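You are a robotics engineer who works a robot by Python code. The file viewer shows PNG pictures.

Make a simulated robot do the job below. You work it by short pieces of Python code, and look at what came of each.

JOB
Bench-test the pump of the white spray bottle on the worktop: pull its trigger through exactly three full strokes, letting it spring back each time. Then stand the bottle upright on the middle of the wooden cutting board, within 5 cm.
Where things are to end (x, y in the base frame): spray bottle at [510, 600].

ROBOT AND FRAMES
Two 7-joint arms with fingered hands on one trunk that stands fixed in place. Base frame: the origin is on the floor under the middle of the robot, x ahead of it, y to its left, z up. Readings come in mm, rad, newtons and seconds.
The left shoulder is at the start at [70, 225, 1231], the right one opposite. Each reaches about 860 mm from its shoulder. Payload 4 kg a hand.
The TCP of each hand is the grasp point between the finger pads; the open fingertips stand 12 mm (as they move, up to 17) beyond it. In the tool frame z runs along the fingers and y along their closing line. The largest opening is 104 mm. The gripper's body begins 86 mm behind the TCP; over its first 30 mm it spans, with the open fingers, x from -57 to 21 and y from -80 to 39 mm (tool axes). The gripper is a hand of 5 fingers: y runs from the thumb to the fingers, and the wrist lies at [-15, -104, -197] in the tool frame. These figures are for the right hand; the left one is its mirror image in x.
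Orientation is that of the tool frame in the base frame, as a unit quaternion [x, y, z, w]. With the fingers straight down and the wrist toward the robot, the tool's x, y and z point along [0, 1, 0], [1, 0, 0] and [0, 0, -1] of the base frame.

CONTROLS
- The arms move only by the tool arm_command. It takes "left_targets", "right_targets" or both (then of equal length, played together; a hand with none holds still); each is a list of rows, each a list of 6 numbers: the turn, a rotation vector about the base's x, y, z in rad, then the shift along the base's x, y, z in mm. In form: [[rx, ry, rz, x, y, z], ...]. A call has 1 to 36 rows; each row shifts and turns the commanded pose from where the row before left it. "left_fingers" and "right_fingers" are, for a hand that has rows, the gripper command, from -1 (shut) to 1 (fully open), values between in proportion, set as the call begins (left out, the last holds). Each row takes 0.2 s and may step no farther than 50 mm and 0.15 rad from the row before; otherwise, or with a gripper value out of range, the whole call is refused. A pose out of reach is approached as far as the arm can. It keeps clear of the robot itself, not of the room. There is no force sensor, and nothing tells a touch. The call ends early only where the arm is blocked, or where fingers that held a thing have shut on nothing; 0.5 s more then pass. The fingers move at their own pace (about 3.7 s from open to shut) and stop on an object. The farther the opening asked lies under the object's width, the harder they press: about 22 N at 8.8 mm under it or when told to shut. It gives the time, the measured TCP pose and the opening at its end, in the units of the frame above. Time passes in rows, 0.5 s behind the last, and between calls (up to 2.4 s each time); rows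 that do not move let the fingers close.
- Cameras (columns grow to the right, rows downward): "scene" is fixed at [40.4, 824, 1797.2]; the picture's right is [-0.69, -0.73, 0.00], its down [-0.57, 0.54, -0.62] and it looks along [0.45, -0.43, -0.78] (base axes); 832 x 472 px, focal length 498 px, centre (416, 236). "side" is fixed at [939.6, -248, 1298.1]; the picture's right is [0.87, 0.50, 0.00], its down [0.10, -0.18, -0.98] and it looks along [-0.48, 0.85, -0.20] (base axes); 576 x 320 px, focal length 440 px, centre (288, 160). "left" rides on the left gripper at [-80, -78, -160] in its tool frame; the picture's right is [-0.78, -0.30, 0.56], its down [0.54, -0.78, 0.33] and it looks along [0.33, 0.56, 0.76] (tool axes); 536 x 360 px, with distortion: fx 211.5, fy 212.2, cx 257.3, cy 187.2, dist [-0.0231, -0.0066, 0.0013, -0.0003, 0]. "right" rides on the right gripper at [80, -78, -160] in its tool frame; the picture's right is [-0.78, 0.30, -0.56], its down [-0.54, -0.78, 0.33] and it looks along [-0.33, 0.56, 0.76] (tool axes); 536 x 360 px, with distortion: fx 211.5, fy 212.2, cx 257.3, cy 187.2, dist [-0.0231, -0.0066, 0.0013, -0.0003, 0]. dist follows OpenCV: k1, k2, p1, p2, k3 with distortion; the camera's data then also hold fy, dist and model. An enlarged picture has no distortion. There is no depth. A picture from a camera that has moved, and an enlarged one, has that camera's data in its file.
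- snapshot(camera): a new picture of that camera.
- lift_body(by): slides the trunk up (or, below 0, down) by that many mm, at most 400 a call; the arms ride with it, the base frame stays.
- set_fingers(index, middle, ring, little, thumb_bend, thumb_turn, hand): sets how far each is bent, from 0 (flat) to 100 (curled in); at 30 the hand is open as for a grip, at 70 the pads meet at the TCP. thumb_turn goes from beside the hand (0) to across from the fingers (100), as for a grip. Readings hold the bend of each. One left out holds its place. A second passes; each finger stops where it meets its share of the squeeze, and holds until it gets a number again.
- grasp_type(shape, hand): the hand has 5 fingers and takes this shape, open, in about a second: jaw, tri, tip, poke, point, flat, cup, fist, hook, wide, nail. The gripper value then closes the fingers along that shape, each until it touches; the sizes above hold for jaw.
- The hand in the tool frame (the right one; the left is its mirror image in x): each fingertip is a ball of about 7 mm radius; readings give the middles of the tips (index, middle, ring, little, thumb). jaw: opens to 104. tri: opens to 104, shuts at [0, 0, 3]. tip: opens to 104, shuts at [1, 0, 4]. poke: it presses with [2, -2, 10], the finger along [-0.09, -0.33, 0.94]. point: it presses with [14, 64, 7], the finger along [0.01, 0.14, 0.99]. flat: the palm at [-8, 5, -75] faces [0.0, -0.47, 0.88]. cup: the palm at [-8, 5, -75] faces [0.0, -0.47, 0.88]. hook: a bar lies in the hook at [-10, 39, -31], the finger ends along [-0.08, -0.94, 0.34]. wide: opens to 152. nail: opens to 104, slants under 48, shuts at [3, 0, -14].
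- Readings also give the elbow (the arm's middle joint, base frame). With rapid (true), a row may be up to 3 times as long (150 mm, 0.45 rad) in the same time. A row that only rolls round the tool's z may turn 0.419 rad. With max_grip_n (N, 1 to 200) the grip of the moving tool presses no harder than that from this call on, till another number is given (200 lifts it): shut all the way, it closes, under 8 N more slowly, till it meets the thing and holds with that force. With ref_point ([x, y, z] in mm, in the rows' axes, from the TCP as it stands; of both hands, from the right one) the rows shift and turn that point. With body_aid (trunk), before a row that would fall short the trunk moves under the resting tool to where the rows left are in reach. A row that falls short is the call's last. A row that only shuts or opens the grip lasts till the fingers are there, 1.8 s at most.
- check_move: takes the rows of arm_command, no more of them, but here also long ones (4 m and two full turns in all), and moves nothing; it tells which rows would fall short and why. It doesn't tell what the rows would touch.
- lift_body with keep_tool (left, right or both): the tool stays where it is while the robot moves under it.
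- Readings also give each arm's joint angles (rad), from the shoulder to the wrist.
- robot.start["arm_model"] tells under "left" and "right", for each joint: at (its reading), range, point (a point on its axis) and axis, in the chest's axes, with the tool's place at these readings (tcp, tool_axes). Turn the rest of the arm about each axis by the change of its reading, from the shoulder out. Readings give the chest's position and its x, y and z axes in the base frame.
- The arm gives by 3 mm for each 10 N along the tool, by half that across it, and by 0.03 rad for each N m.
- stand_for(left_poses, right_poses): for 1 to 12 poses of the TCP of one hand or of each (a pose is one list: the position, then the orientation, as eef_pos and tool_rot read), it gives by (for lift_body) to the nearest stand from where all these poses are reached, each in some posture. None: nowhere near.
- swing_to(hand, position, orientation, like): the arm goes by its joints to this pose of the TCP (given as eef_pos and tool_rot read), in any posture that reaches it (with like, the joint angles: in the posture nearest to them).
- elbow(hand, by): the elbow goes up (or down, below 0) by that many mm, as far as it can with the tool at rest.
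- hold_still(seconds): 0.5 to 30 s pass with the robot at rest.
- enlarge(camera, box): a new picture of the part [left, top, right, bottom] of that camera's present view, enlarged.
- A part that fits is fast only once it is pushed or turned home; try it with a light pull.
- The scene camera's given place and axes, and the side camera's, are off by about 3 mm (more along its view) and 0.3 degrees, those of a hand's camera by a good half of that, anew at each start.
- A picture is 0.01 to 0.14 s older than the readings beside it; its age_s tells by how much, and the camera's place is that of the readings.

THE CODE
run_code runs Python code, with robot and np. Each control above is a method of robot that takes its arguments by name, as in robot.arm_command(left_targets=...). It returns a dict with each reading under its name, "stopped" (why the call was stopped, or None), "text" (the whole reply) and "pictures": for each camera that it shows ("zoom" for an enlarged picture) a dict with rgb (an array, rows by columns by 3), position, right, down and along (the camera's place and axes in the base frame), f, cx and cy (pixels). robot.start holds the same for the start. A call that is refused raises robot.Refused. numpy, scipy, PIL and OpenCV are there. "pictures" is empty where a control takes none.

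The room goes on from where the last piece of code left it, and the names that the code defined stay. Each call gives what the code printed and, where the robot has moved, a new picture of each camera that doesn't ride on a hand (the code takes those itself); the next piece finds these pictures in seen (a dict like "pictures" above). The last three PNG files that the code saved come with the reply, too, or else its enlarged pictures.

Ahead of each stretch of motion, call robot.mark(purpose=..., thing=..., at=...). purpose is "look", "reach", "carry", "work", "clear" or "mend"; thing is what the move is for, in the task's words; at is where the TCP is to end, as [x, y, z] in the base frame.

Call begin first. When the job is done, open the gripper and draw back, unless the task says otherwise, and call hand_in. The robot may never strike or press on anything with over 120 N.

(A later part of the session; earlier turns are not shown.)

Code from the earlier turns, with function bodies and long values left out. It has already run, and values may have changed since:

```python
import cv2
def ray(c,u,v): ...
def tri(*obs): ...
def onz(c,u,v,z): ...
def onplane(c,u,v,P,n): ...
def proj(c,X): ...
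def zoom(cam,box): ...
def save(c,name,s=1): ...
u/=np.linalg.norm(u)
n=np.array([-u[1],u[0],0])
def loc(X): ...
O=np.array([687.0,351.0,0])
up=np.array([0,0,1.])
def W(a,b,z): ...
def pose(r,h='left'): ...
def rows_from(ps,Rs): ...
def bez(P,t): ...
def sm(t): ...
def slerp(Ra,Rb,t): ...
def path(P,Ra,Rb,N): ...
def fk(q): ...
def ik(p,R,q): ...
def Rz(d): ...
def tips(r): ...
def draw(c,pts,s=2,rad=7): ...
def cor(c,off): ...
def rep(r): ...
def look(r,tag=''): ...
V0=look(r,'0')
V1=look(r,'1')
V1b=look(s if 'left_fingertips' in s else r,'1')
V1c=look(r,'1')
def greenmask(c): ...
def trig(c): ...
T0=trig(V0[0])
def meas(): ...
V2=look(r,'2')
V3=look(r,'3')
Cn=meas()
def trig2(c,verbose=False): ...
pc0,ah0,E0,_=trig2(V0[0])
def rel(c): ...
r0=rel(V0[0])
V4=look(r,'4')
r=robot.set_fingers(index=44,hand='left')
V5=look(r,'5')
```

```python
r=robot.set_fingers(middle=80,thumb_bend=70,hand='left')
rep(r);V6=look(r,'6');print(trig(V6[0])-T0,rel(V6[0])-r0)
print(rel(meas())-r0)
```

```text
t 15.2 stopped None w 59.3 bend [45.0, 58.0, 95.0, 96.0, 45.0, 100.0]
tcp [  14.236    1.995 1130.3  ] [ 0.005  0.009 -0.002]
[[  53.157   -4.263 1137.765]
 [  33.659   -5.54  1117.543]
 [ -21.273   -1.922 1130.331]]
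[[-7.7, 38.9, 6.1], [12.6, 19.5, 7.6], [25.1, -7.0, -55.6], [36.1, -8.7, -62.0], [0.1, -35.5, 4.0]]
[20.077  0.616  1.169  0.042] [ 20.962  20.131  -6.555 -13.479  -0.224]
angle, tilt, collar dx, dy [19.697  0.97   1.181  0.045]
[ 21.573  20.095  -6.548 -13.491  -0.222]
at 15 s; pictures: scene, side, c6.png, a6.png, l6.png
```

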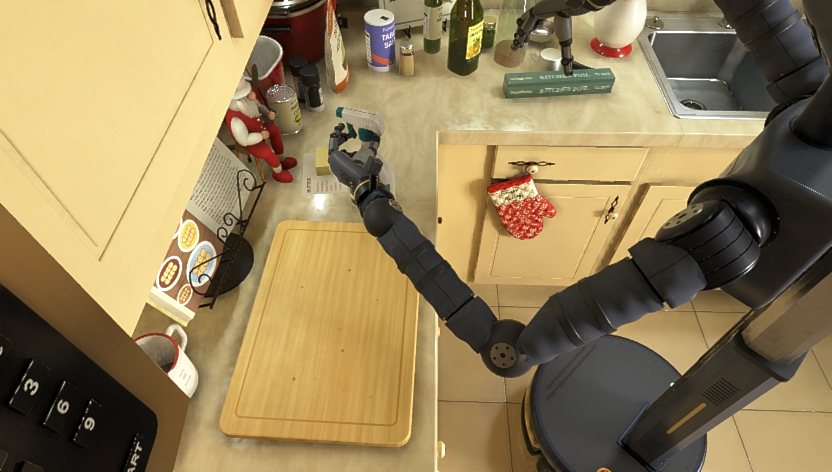

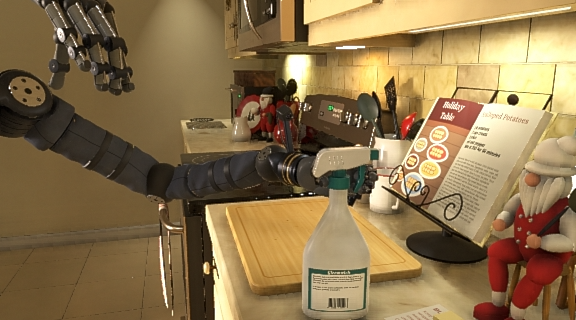

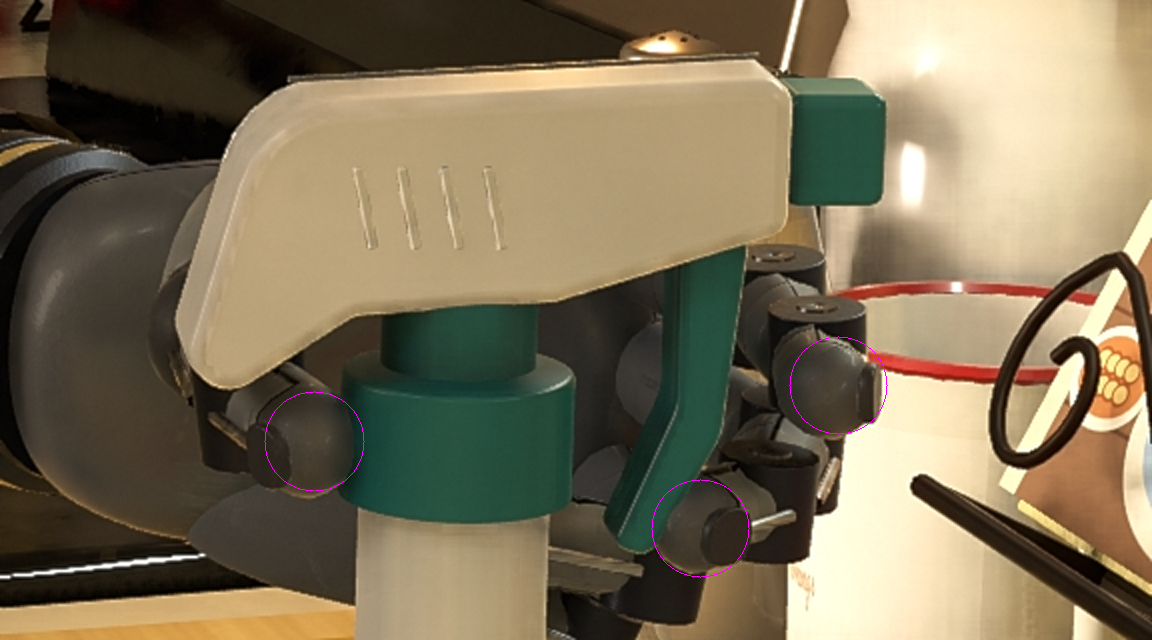

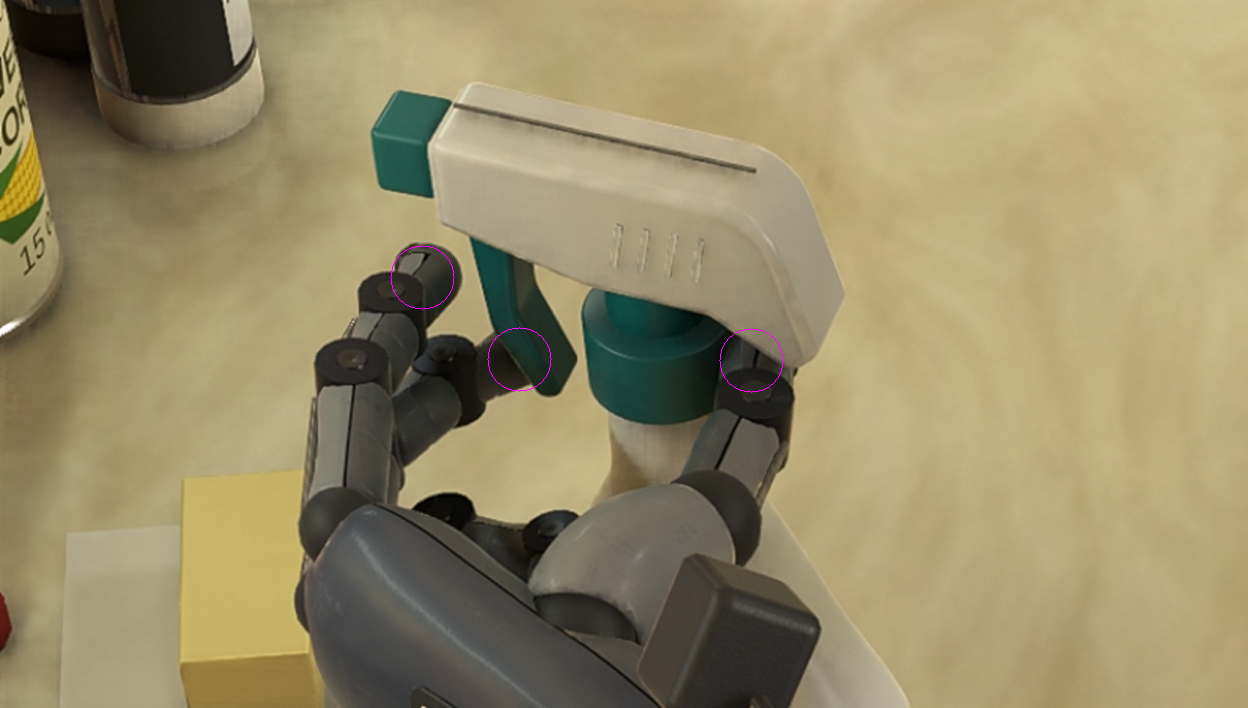

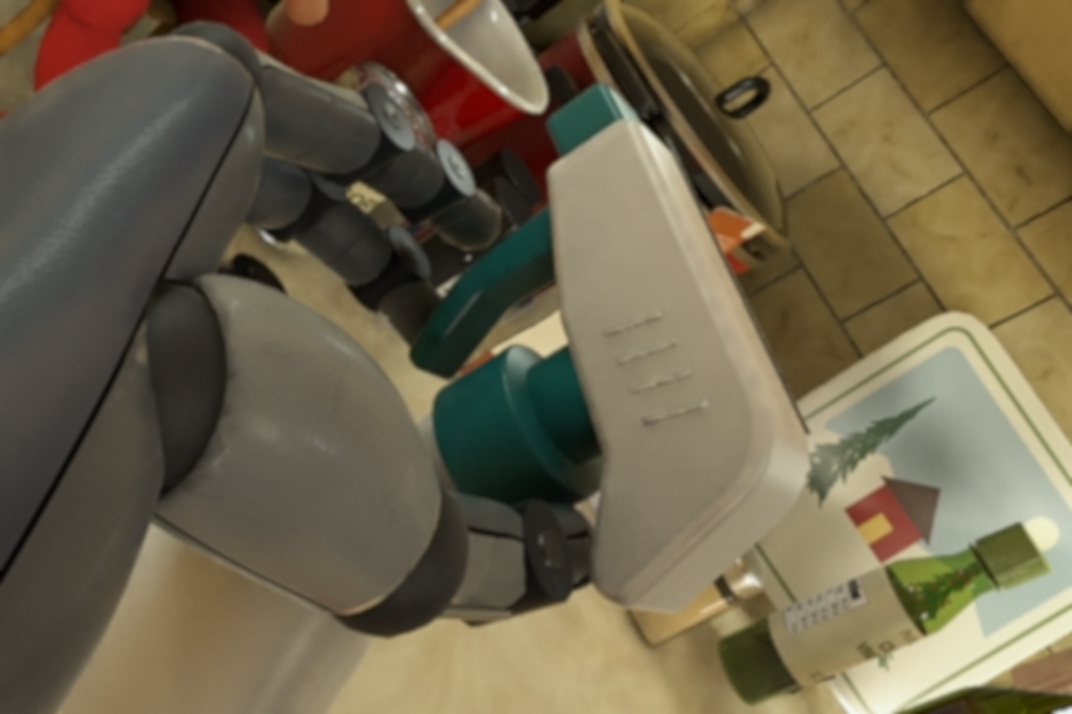

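```python
print(rel(meas())-r0)
r=robot.set_fingers(middle=84,thumb_bend=74,hand='left')
rep(r);V7=look(r,'7');print(trig(V7[0])-T0,rel(V7[0])-r0)
print(rel(meas())-r0)
```

```text
angle, tilt, collar dx, dy [20.079  0.62   1.181  0.047]
[ 21.304  20.188  -6.569 -13.509  -0.214]
t 16.1 stopped None w 60.1 bend [45.0, 58.0, 95.0, 96.0, 45.0, 100.0]
tcp [  14.431    2.105 1130.6  ] [ 0.005  0.007 -0.   ]
[[  53.349   -4.074 1138.143]
 [  33.893   -5.401 1117.885]
 [ -22.172   -2.176 1130.265]]
[[-7.7, 38.9, 6.1], [12.6, 19.5, 7.6], [25.1, -7.0, -55.6], [36.1, -8.7, -62.0], [0.4, -36.6, 4.3]]
[18.832  0.439  0.649  0.115] [ 19.16   18.678  -5.92  -12.421  -0.077]
angle, tilt, collar dx, dy [18.783  0.426  0.638  0.13 ]
[ 19.758  18.425  -5.931 -12.411  -0.083]
at 16 s; pictures: scene, side, c7.png, a7.png, l7.png
```

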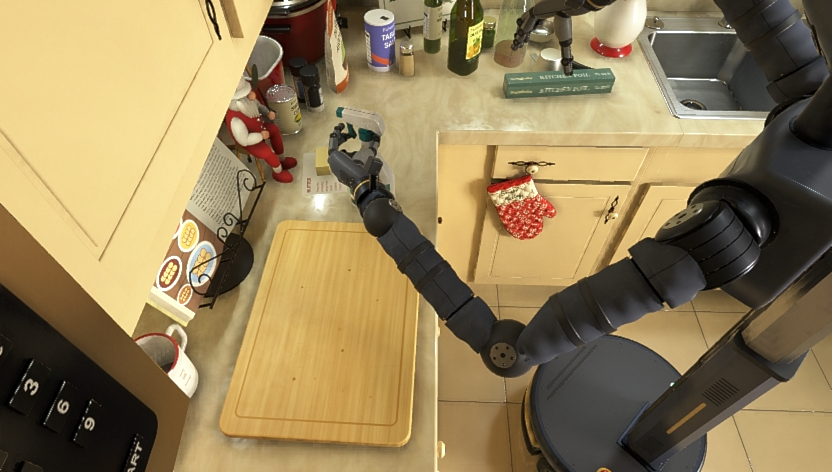

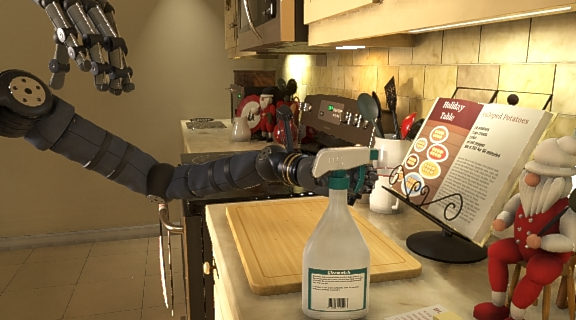

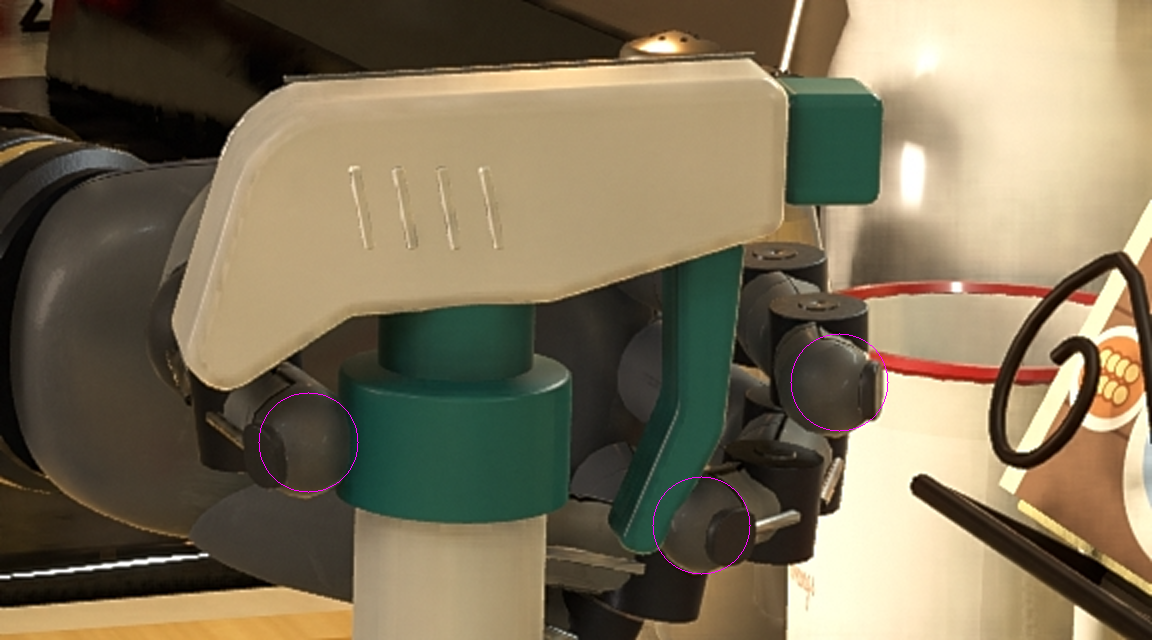

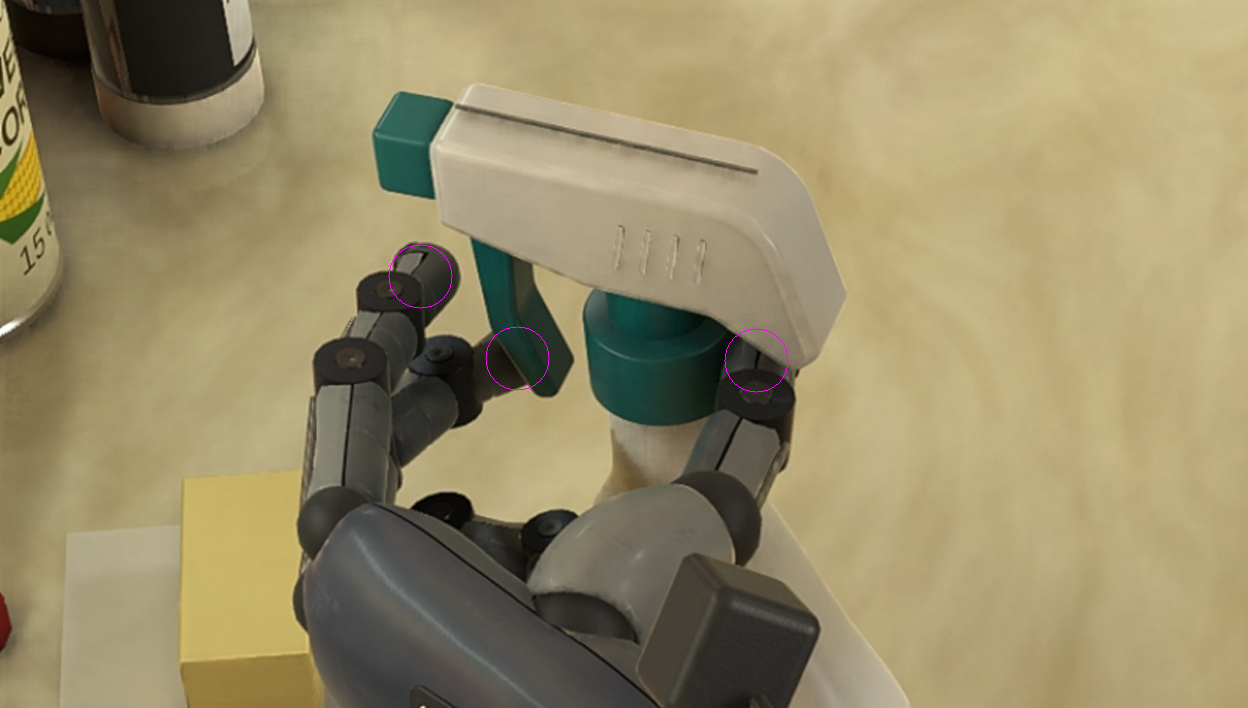

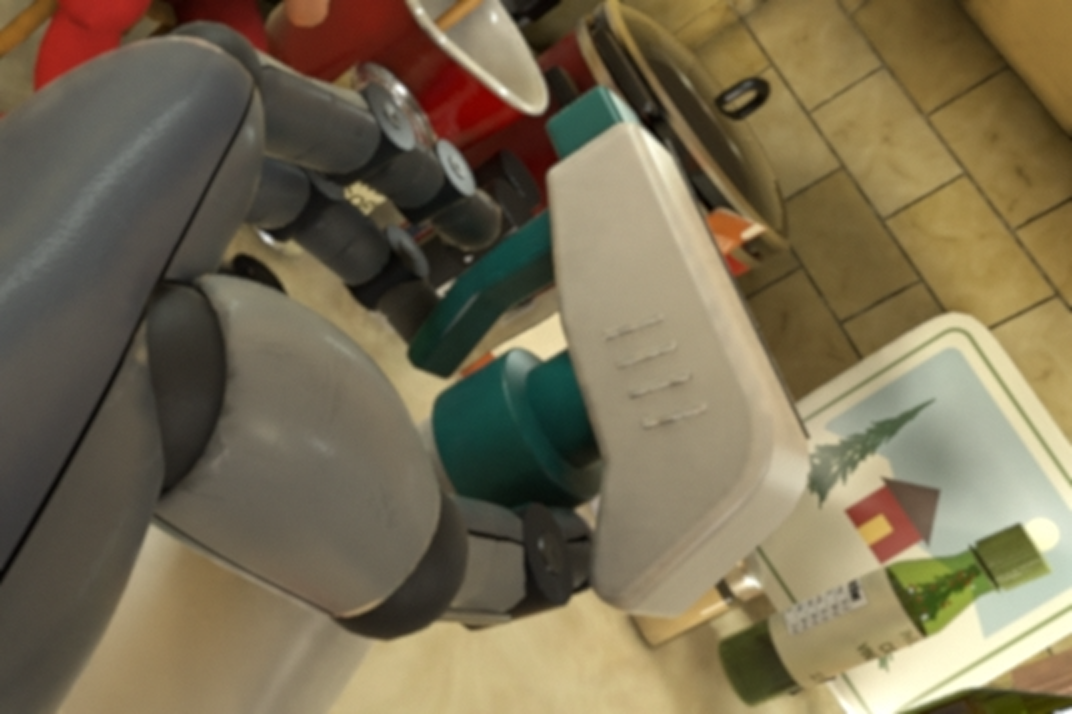

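```python
r=robot.set_fingers(index=72,hand='left')
rep(r);V8=look(r,'8');print(trig(V8[0])-T0,rel(V8[0])-r0)
print(rel(meas())-r0)
```

```text
t 17.1 stopped None w 49.4 bend [55.0, 60.0, 95.0, 96.0, 45.0, 100.0]
tcp [  14.653    2.076 1130.8  ] [ 0.001  0.008 -0.002]
[[  39.383   -4.32  1138.525]
 [  32.665   -5.307 1118.659]
 [ -23.762   -2.13  1130.103]]
[[-7.9, 24.7, 6.3], [12.0, 18.1, 7.4], [25.1, -7.0, -55.6], [36.1, -8.7, -62.0], [0.9, -38.4, 4.3]]
[19.122  0.025 -1.549 -0.192] [ 20.735  19.492  -6.375 -13.198  -0.27 ]
angle, tilt, collar dx, dy [19.257 -0.016 -1.554 -0.181]
[ 20.498  19.624  -6.432 -13.225  -0.256]
at 17 s; pictures: scene, side, c8.png, a8.png, l8.png
```

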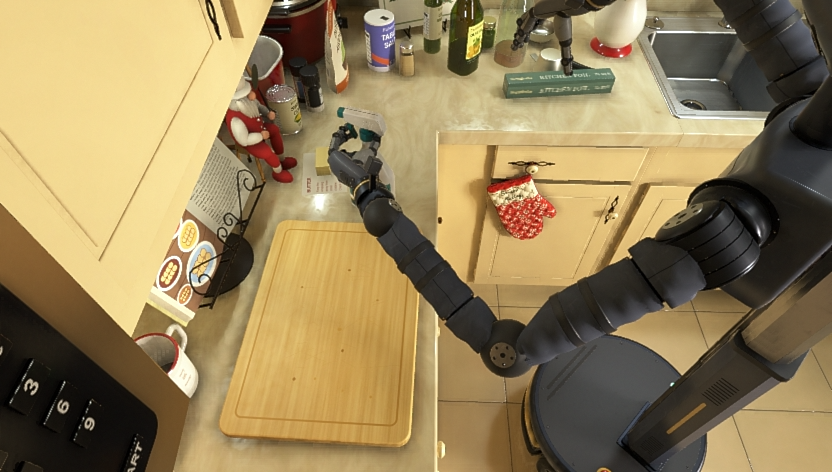

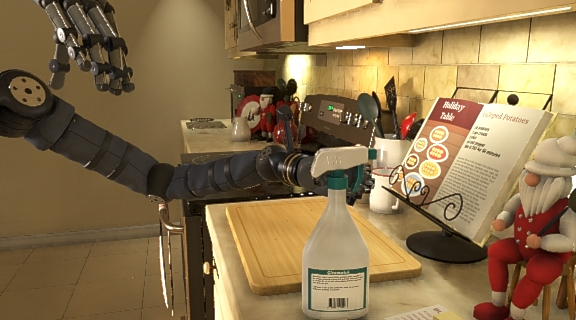

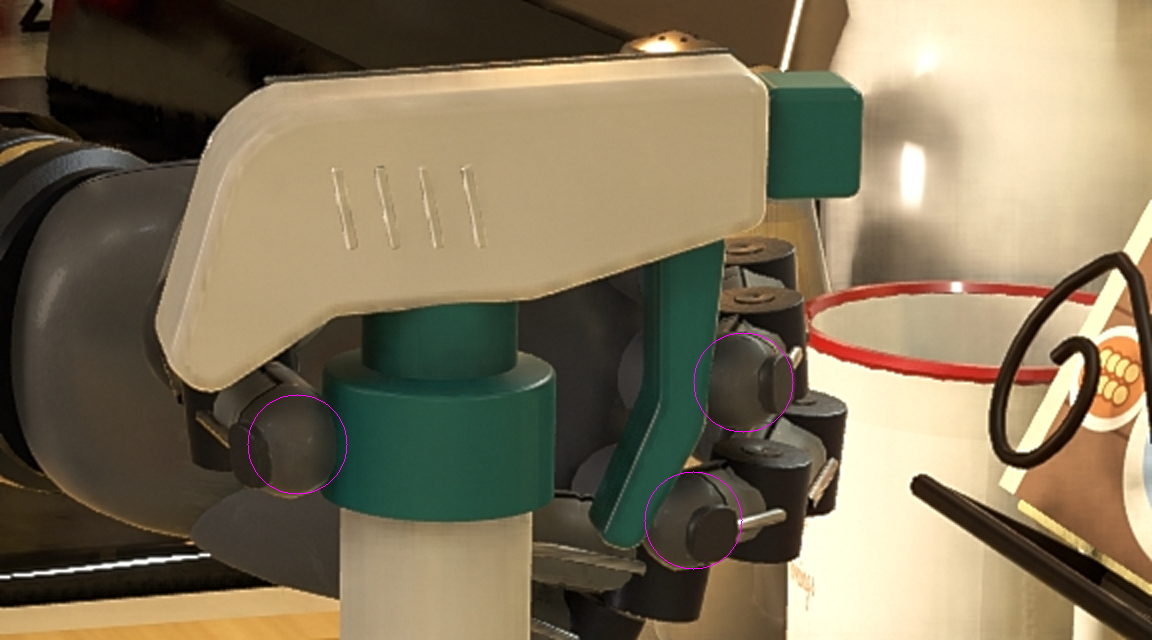

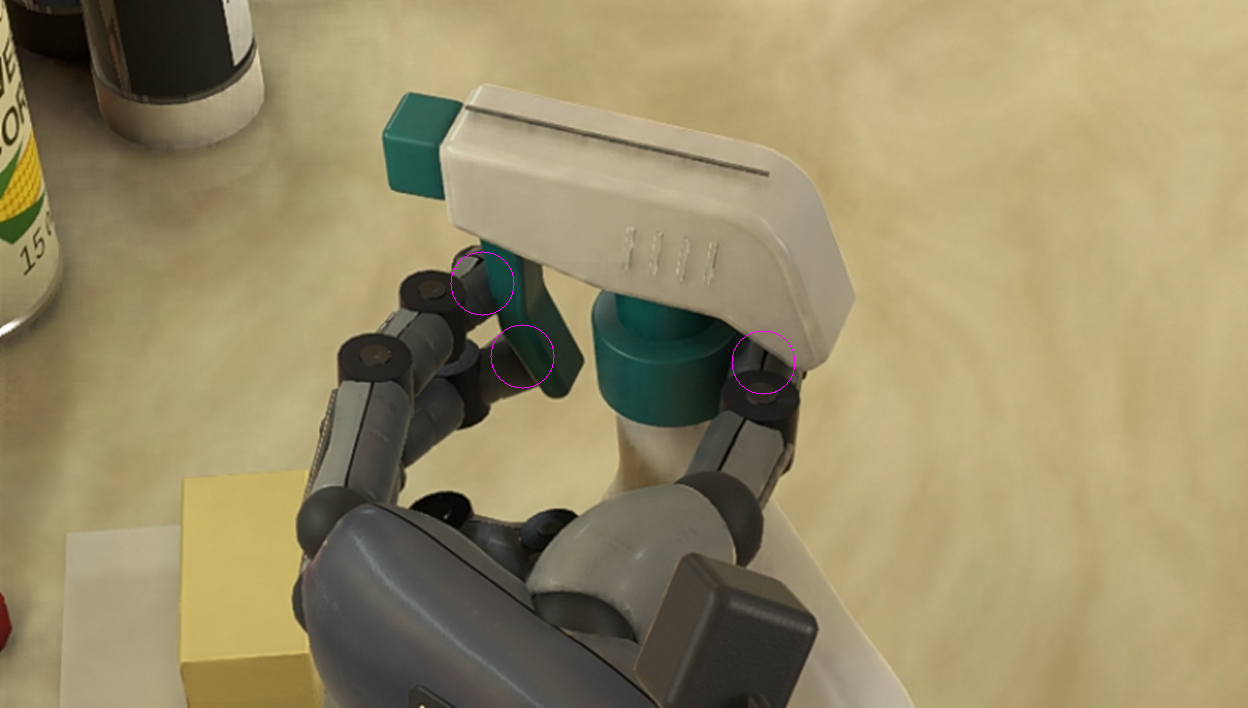

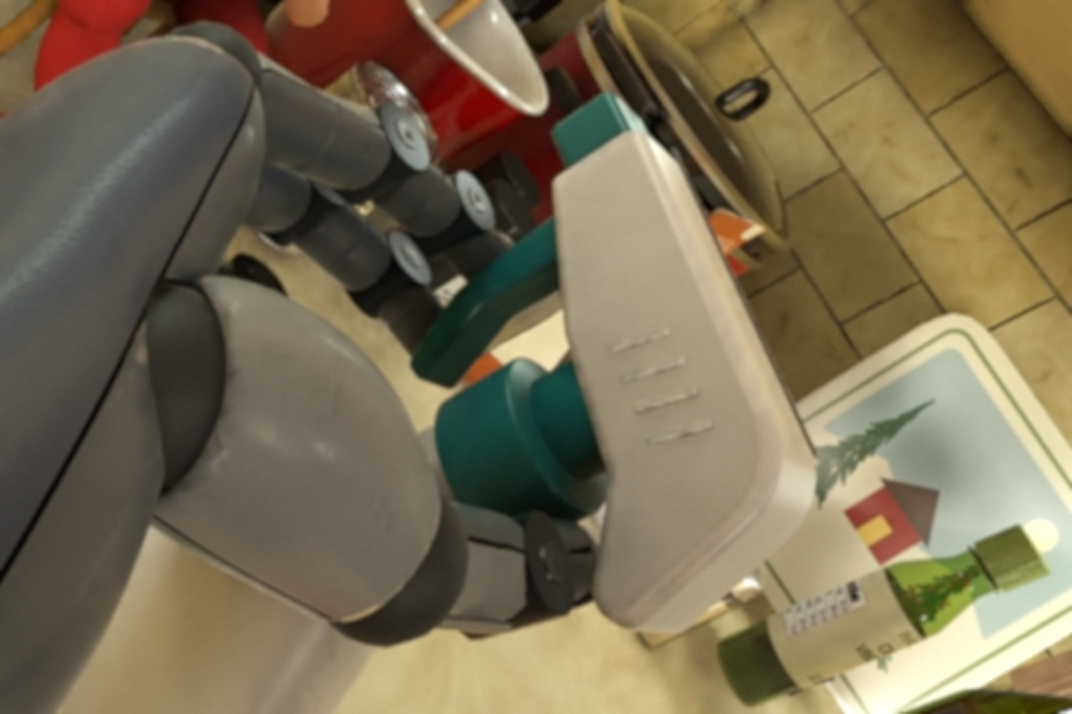

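```python
r=robot.set_fingers(middle=90,hand='left')
rep(r);V9=look(r,'9');print(trig(V9[0])-T0,rel(V9[0])-r0)
print(rel(meas())-r0)
```

```text
t 18.0 stopped None w 49.0 bend [56.0, 61.0, 95.0, 96.0, 45.0, 100.0]
tcp [  14.708    2.159 1130.9  ] [ 0.001  0.008 -0.002]
[[  39.439   -4.237 1138.625]
 [  31.022   -3.618 1118.276]
 [ -25.197   -2.051 1131.811]]
[[-7.9, 24.7, 6.3], [12.5, 16.4, 5.8], [25.1, -7.0, -55.6], [36.1, -8.7, -62.0], [-0.7, -39.9, 4.3]]
[20.141 -0.187 -1.952 -0.319] [ 20.658  20.116  -6.754 -13.888  -0.292]
angle, tilt, collar dx, dy [20.26  -0.201 -1.93  -0.317]
[ 21.03   20.069  -6.75  -13.893  -0.279]
at 18 s; pictures: scene, side, c9.png, a9.png, l9.png
```

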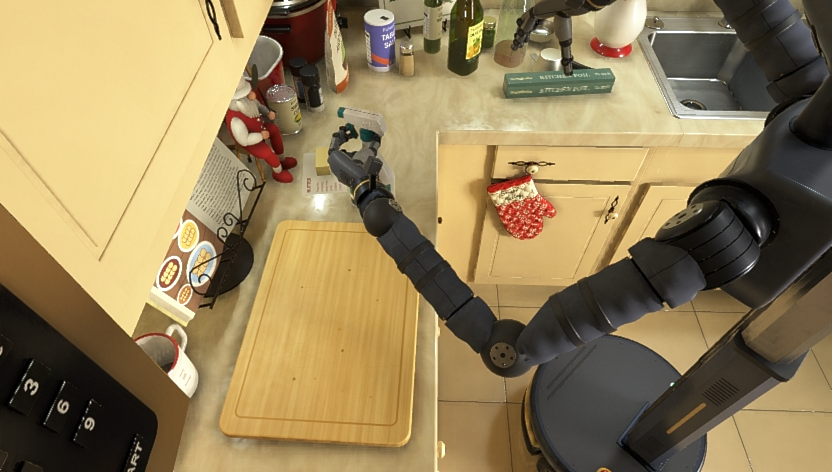

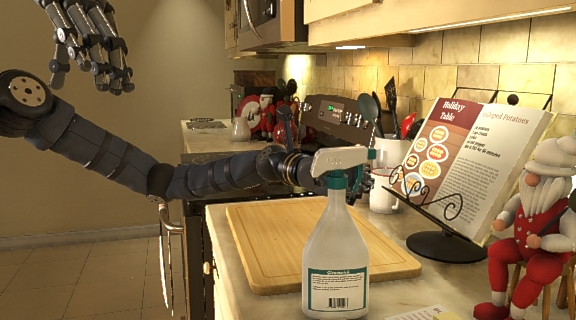

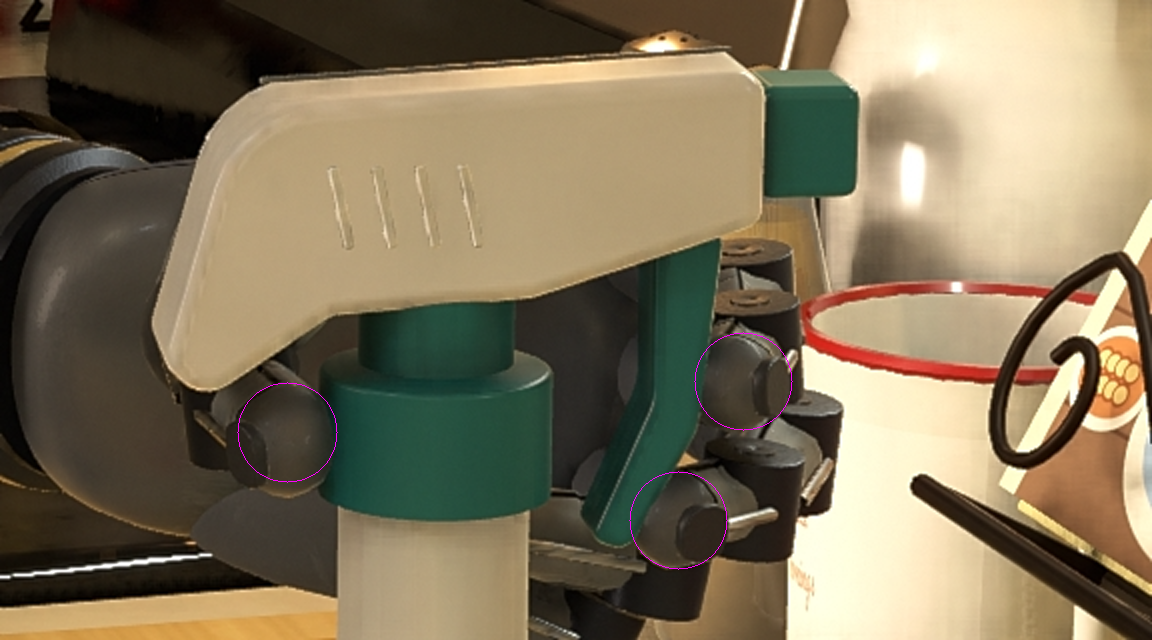

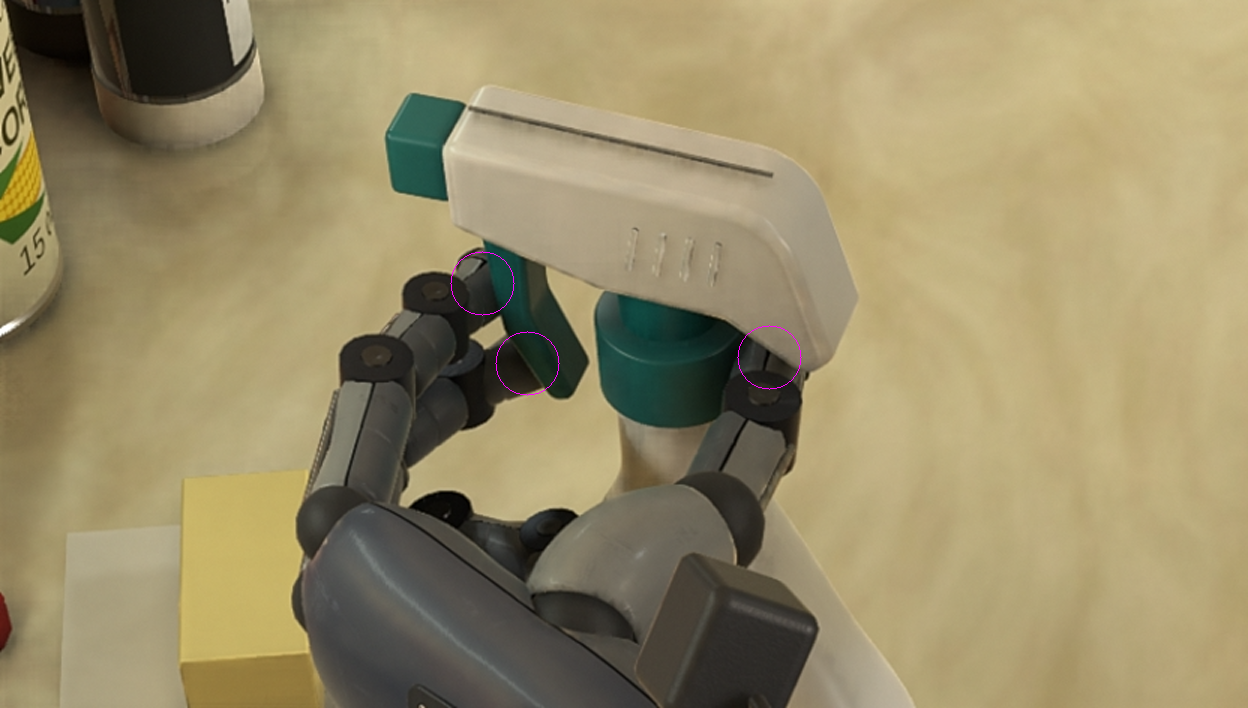

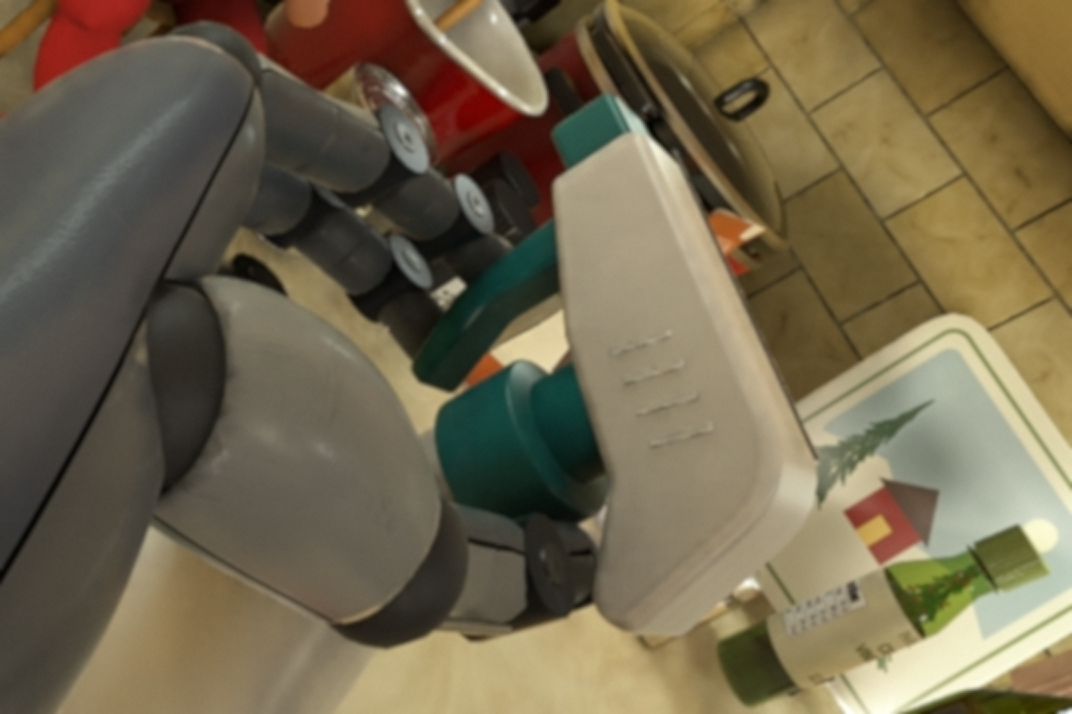

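```python
r=robot.set_fingers(index=90,middle=95,hand='left')
rep(r);V10=look(r,'9');print(trig(V10[0])-T0,rel(V10[0])-r0)
```

```text
t 18.9 stopped None w 49.0 bend [55.0, 61.0, 95.0, 96.0, 45.0, 100.0]
tcp [  14.736    2.02  1131.   ] [ 0.     0.006 -0.002]
[[  38.363   -4.046 1138.256]
 [  31.061   -3.761 1118.394]
 [ -25.074   -2.512 1130.788]]
[[-7.4, 23.6, 6.0], [12.5, 16.4, 5.8], [25.1, -7.0, -55.6], [36.1, -8.7, -62.0], [0.4, -39.8, 4.6]]
[19.565 -0.152 -1.878 -0.231] [ 21.546  19.504  -6.754 -13.907  -0.225]
at 19 s; pictures: scene, side, c9.png, a9.png, l9.png
```

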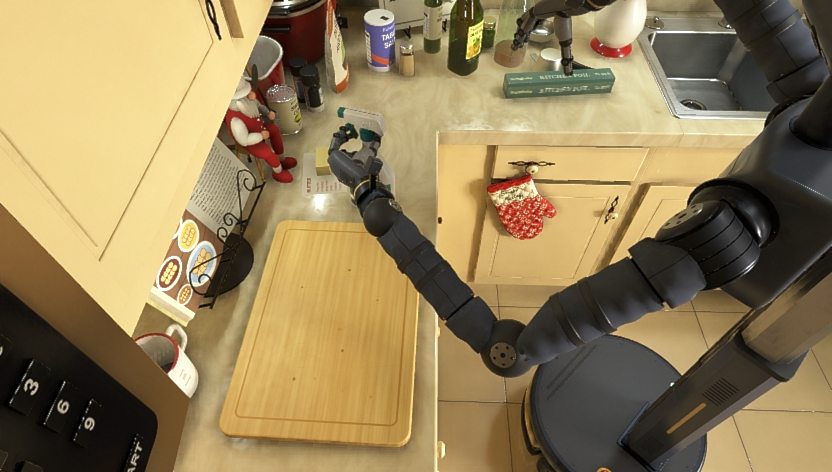

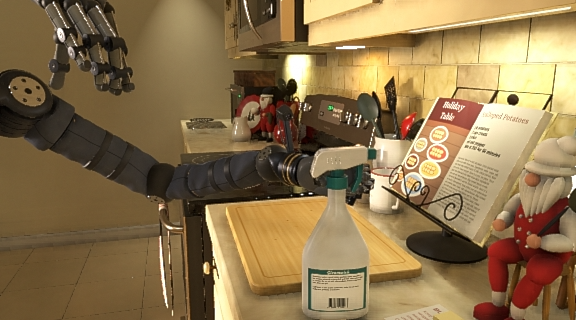

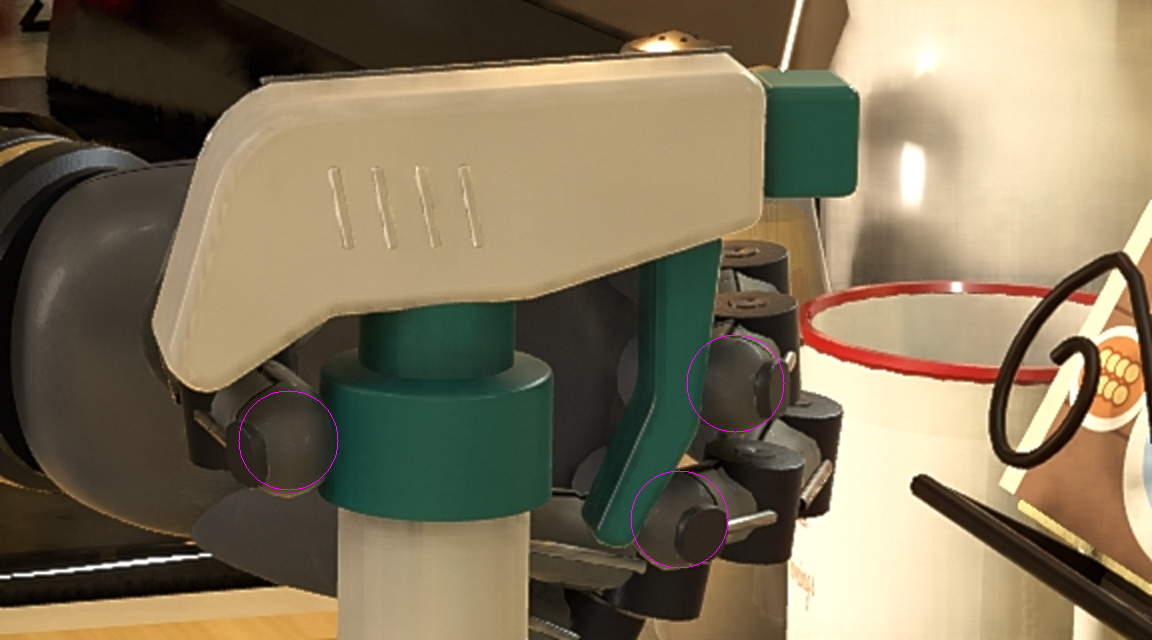

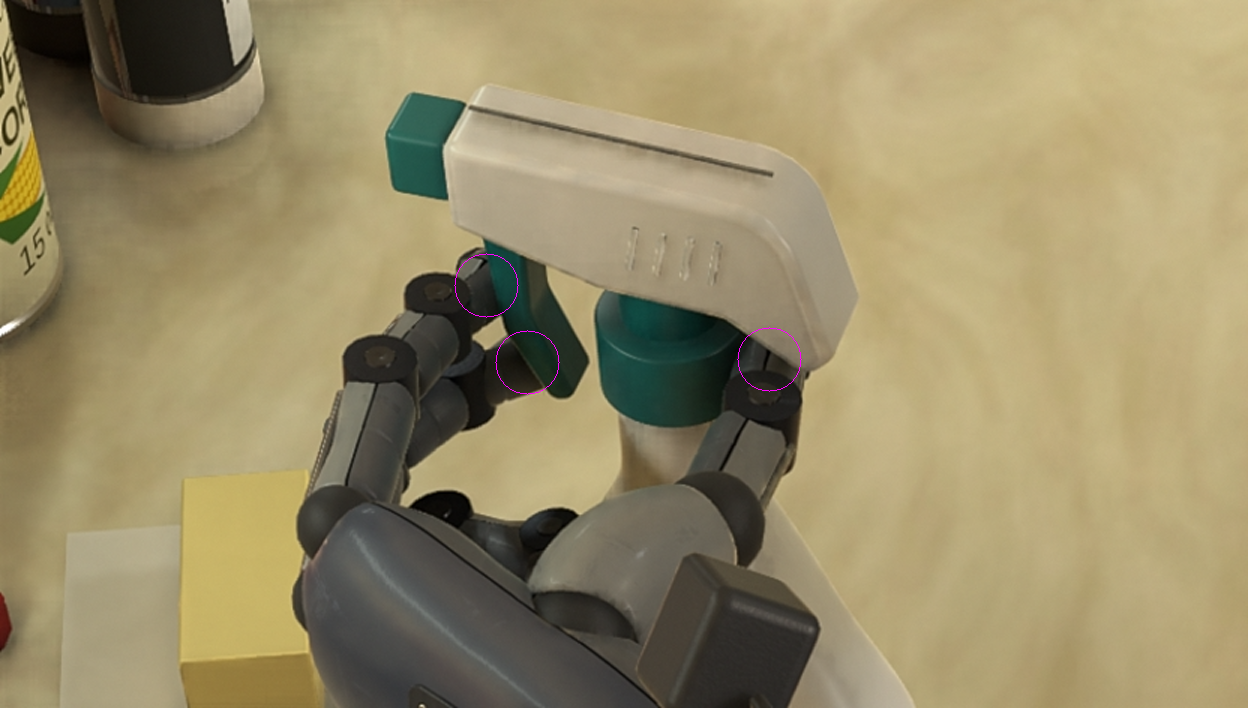

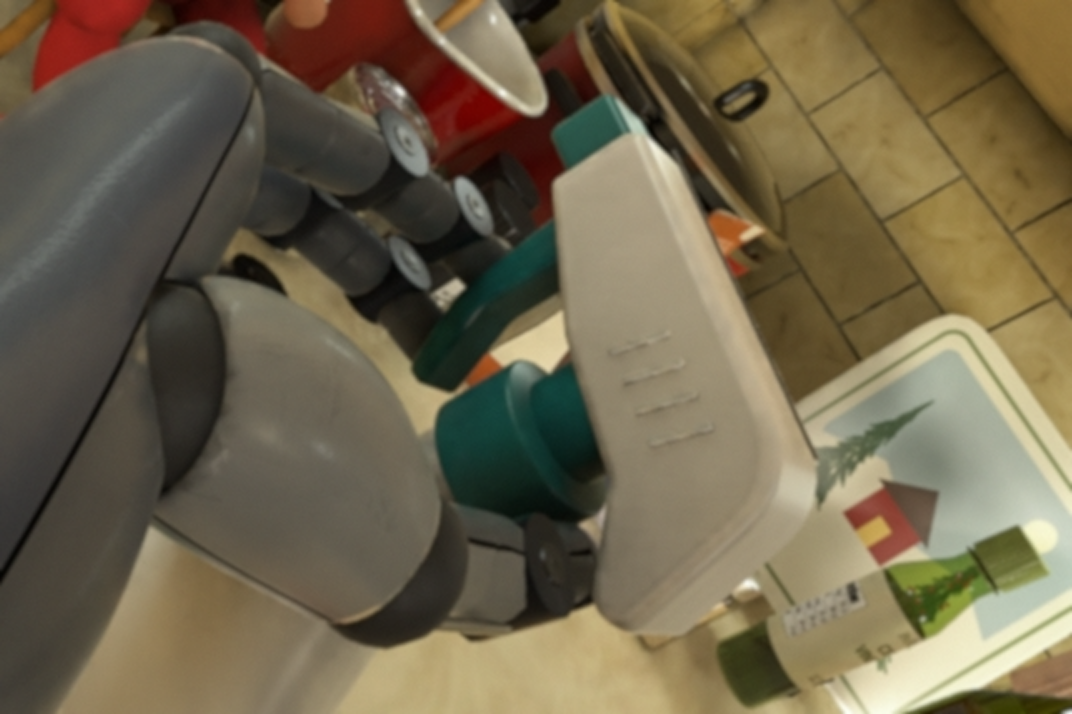

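```python
cC,cA,cL=V10
F2,e1=tri((cA,469/1.5,106/1.5),(cC,731/2,48/2));B2,e2=tri((cA,773/1.5,174/1.5),(cC,262/2,79/2))
print(loc(F2),e1,loc(B2),e2)
u2=F2-B2;u2[2]=0;u2/=np.linalg.norm(u2);print('yaw',np.degrees(np.arctan2(u2[1],u2[0])))
print('trig tip',loc(tri((cA,570/1.5,378/1.5),(cC,606/2,535/2))[0]))
print('mid tip',loc(tri((cA,522/1.5,357/1.5),(cC,680/2,520/2))[0]),'idx',loc(tri((cA,487/1.5,283/1.5),(cC,738/2,383/2))[0]))
for nm,(x,y),o in [('back far low',(154,322),11),('back far hi',(196,150),11),('back near low',(172,368),-15),('back near hi',(228,170),-15)]:
    print(nm,loc(onplane(cC,x/2,y/2,O+o*n,n)))
def Rright(pitch):
    a=np.radians(pitch);z=u*np.cos(a)-up*np.sin(a);return np.column_stack([n,np.cross(z,n),z])
Rr=Rright(24);tipR=np.array([14,64,7.])
pr0,Rr0=pose(r,'right')
for back in (20,0):
    tg=W(-40-back,-2,1151+back*0.29)-Rr@tipR
    ps,Rs=path([pr0,tg-60*u+20*up,tg],Rr0,Rr,14)
    print(tg,np.linalg.norm(np.array(rows_from(ps,Rs))[:,:3],axis=1).max());print(robot.check_move(right_targets=rows_from(ps,Rs))['text'])
print(np.array([loc(p+R@tipR) for p,R in zip(ps,Rs)]))
```

```text
[  36.434   -3.114 1186.293] [0.2, 0.2] [ -29.396   -0.762 1182.197] [0.1, 0.1]
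yaw 31.876454627499495
trig tip [  20.981   -3.135 1116.205]
mid tip [  31.706   -4.374 1118.766] idx [  38.498   -4.724 1138.365]
back far low [ -42.603   11.    1144.985]
back far hi [ -36.859   11.    1169.972]
back near low [ -43.33   -15.    1144.574]
back near hi [ -35.941  -15.    1172.258]
[ 619.235  286.143 1101.18 ] 0.1364392147731264
right hand would fall short: row 10, 11, 12, 13 (row 10: the arm would meet the robot's body; short by 11.0 mm and 0.07 rad; another posture of the arm reaches the last pose; with body_aid the robot looks for a place from which the rows are in reach)
right fingertips at the last pose, as now bent (base frame): [[637.0, 305.0, 1153.0], [648.0, 291.0, 1154.0], [654.0, 275.0, 1155.0], [648.0, 253.0, 1161.0], [601.0, 273.0, 1046.0]]
[ 635.831  297.304 1095.38 ] 0.1364392147731264
right hand would fall short: row 10, 11, 12, 13 (row 10: the arm would meet the robot's body; short by 14.0 mm and 0.087 rad; another posture of the arm reaches the last pose; with body_aid the robot looks for a place from which the rows are in reach)
right fingertips at the last pose, as now bent (base frame): [[654.0, 316.0, 1147.0], [665.0, 303.0, 1148.0], [671.0, 286.0, 1149.0], [664.0, 264.0, 1155.0], [617.0, 284.0, 1041.0]]
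[[-257.08  -132.961 1275.119]
 [-251.407 -129.84  1271.399]
 [-235.919 -121.27  1261.325]
 [-213.283 -108.601 1246.825]
 [-186.362  -93.287 1229.947]
 [-157.912  -76.76  1212.583]
 [-130.328  -60.332 1196.281]
 [-105.466  -45.106 1182.139]
 [ -84.543  -31.904 1170.782]
 [ -68.112  -21.221 1162.387]
 [ -56.135  -13.209 1156.761]
 [ -48.111   -7.706 1153.437]
 [ -43.264   -4.316 1151.784]
 [ -40.767   -2.547 1151.145]
 [ -40.      -2.    1151.   ]]
at 19 s; pictures: scene, side
```

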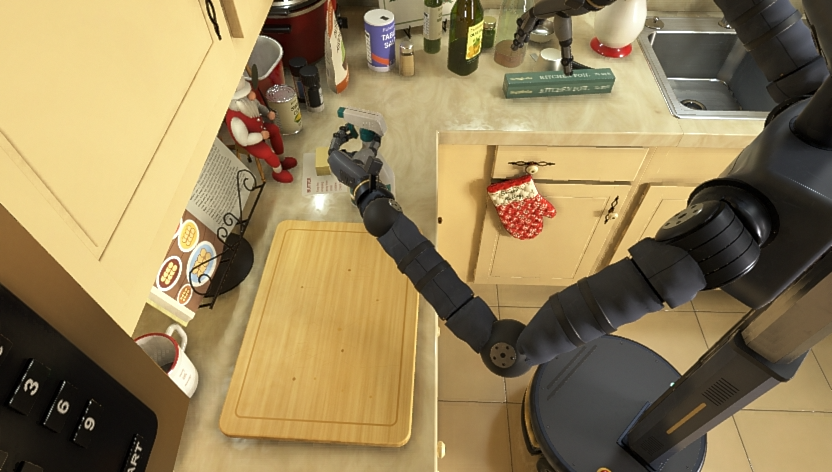

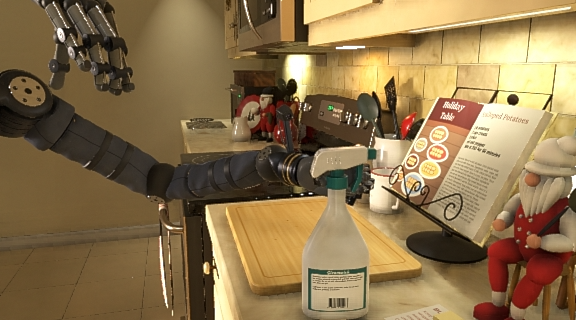

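```python
def Rright(pitch,yaw=0,roll=0):
    a=np.radians(pitch);z=u*np.cos(a)-up*np.sin(a);return Rz(yaw)@np.column_stack([n,np.cross(z,n),z])@Rz(roll)
for pit,yaw,roll in [(24,10,0),(24,0,-20),(24,5,-30),(30,10,-15),(20,0,-45),(30,0,0),(24,20,0)]:
    Rr=Rright(pit,yaw,roll);tg=W(-36,-1,1150)-Rr@tipR
    ps,Rs=path([pr0,tg-60*u+20*up,tg],Rr0,Rr,14)
    print(pit,yaw,roll,'wrist',(tg+Rr@np.array([-15,-104,-197])).round(),np.linalg.norm(np.array(rows_from(ps,Rs))[:,:3],axis=1).max().round(3),robot.check_move(right_targets=rows_from(ps,Rs))['text'].split('\n')[0])
```

```text
24 10 0 wrist [ 494.  133. 1079.] 0.145 right hand would fall short: row 9, 10, 11, 12, 13 (row 9: joint 5 at its end (1 is at the shoulder); short by 7.0 mm and 0.035 rad; another posture of the arm reaches the last pose; with body_aid the robot looks for a place from which the rows are in reach)
24 0 -20 wrist [ 500.  122. 1098.] 0.155 right hand would fall short: row 9, 10, 11, 12, 13, 14 (row 9: the arm would meet the robot's body; short by 3.0 mm and 0.017 rad; another posture of the arm reaches the last pose; with body_aid the robot looks for a place from which the rows are in reach)
24 5 -30 wrist [ 540.   95. 1113.] 0.172 right hand would fall short: row 9, 10, 11, 12, 13, 14 (row 9: joint 5 at its end (1 is at the shoulder); short by 14.0 mm and 0.105 rad; another posture of the arm reaches the last pose; with body_aid the robot looks for a place from which the rows are in reach)
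30 10 -15 wrist [ 524.  102. 1118.] 0.153 right hand would fall short: row 9, 10, 11, 12, 13, 14 (row 9: joint 5 at its end (1 is at the shoulder); short by 9.0 mm and 0.052 rad; another posture of the arm reaches the last pose; with body_aid the robot looks for a place from which the rows are in reach)
20 0 -45 wrist [ 548.   89. 1127.] 0.189 right hand would fall short: row 9, 10, 11, 12, 13, 14 (row 9: joint 5 at its end (1 is at the shoulder); short by 18.0 mm and 0.122 rad; another posture of the arm reaches the last pose; with body_aid the robot looks for a place from which the rows are in reach)
30 0 0 wrist [ 458.  161. 1107.] 0.127 right hand would fall short: row 10, 11, 12, 13 (row 10: the arm would meet the robot's body; short by 4.0 mm and 0.017 rad; another posture of the arm reaches the last pose; with body_aid the robot looks for a place from which the rows are in reach)
24 20 0 wrist [ 531.  107. 1079.] 0.155 right hand would fall short: row 9, 10, 11, 12, 13, 14 (row 9: joint 5 at its end (1 is at the shoulder); short by 25.0 mm and 0.14 rad; another posture of the arm reaches the last pose; with body_aid the robot looks for a place from which the rows are in reach)
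at 19 s; pictures: scene, side
```

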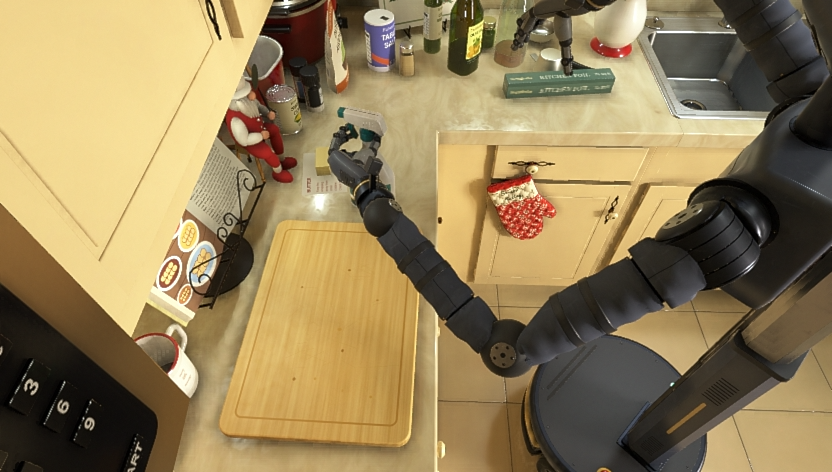

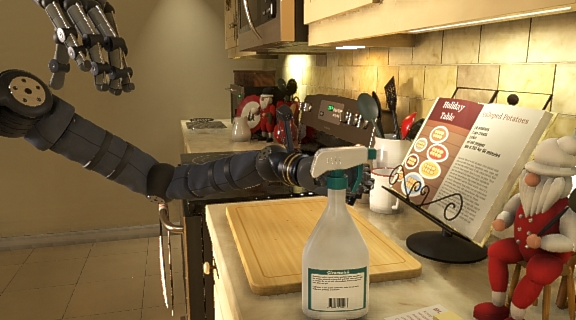

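```python
for pit,yaw,roll in [(36,0,0),(42,0,0),(36,-5,0),(36,0,15),(42,5,15),(48,0,0),(30,-8,-10)]:
    Rr=Rright(pit,yaw,roll);tg=W(-36,-1,1150)-Rr@tipR
    ps,Rs=path([pr0,tg-60*u+20*up,tg],Rr0,Rr,14)
    print(pit,yaw,roll,'wrist',(tg+Rr@np.array([-15,-104,-197])).round(),np.linalg.norm(np.array(rows_from(ps,Rs))[:,:3],axis=1).max().round(3),robot.check_move(right_targets=rows_from(ps,Rs))['text'].split('\n')[0])
```

```text
36 0 0 wrist [ 455.  159. 1134.] 0.117 right hand would fall short: row 11, 12, 13 (row 11: the arm would meet the robot's body; short by 5.0 mm and 0.035 rad; another posture of the arm reaches the last pose; with body_aid the robot looks for a place from which the rows are in reach)
42 0 0 wrist [ 455.  159. 1162.] 0.108 right hand would fall short: row 13 (row 13: joint 5 at its end (1 is at the shoulder); short by 5.0 mm and 0.035 rad; another posture of the arm reaches the last pose; with body_aid the robot looks for a place from which the rows are in reach)
36 -5 0 wrist [ 441.  177. 1134.] 0.113 right hand would fall short: row 12, 13 (row 12: joint 5 at its end (1 is at the shoulder); short by 10.0 mm and 0.07 rad; another posture of the arm reaches the last pose; with body_aid the robot looks for a place from which the rows are in reach)
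36 0 15 wrist [ 429.  195. 1133.] 0.106 right hand would fall short: row 12, 13 (row 12: joint 5 at its end (1 is at the shoulder); short by 10.0 mm and 0.07 rad; another posture of the arm reaches the last pose; with body_aid the robot looks for a place from which the rows are in reach)
42 5 15 wrist [ 442.  175. 1160.] 0.099 every row is in reach
48 0 0 wrist [ 457.  160. 1189.] 0.1 every row is in reach
30 -8 -10 wrist [ 452.  166. 1113.] 0.129 right hand would fall short: row 11, 12, 13 (row 11: the arm would meet the robot's body; short by 15.0 mm and 0.105 rad; another posture of the arm reaches the last pose; with body_aid the robot looks for a place from which the rows are in reach)
at 19 s; pictures: scene, side
```

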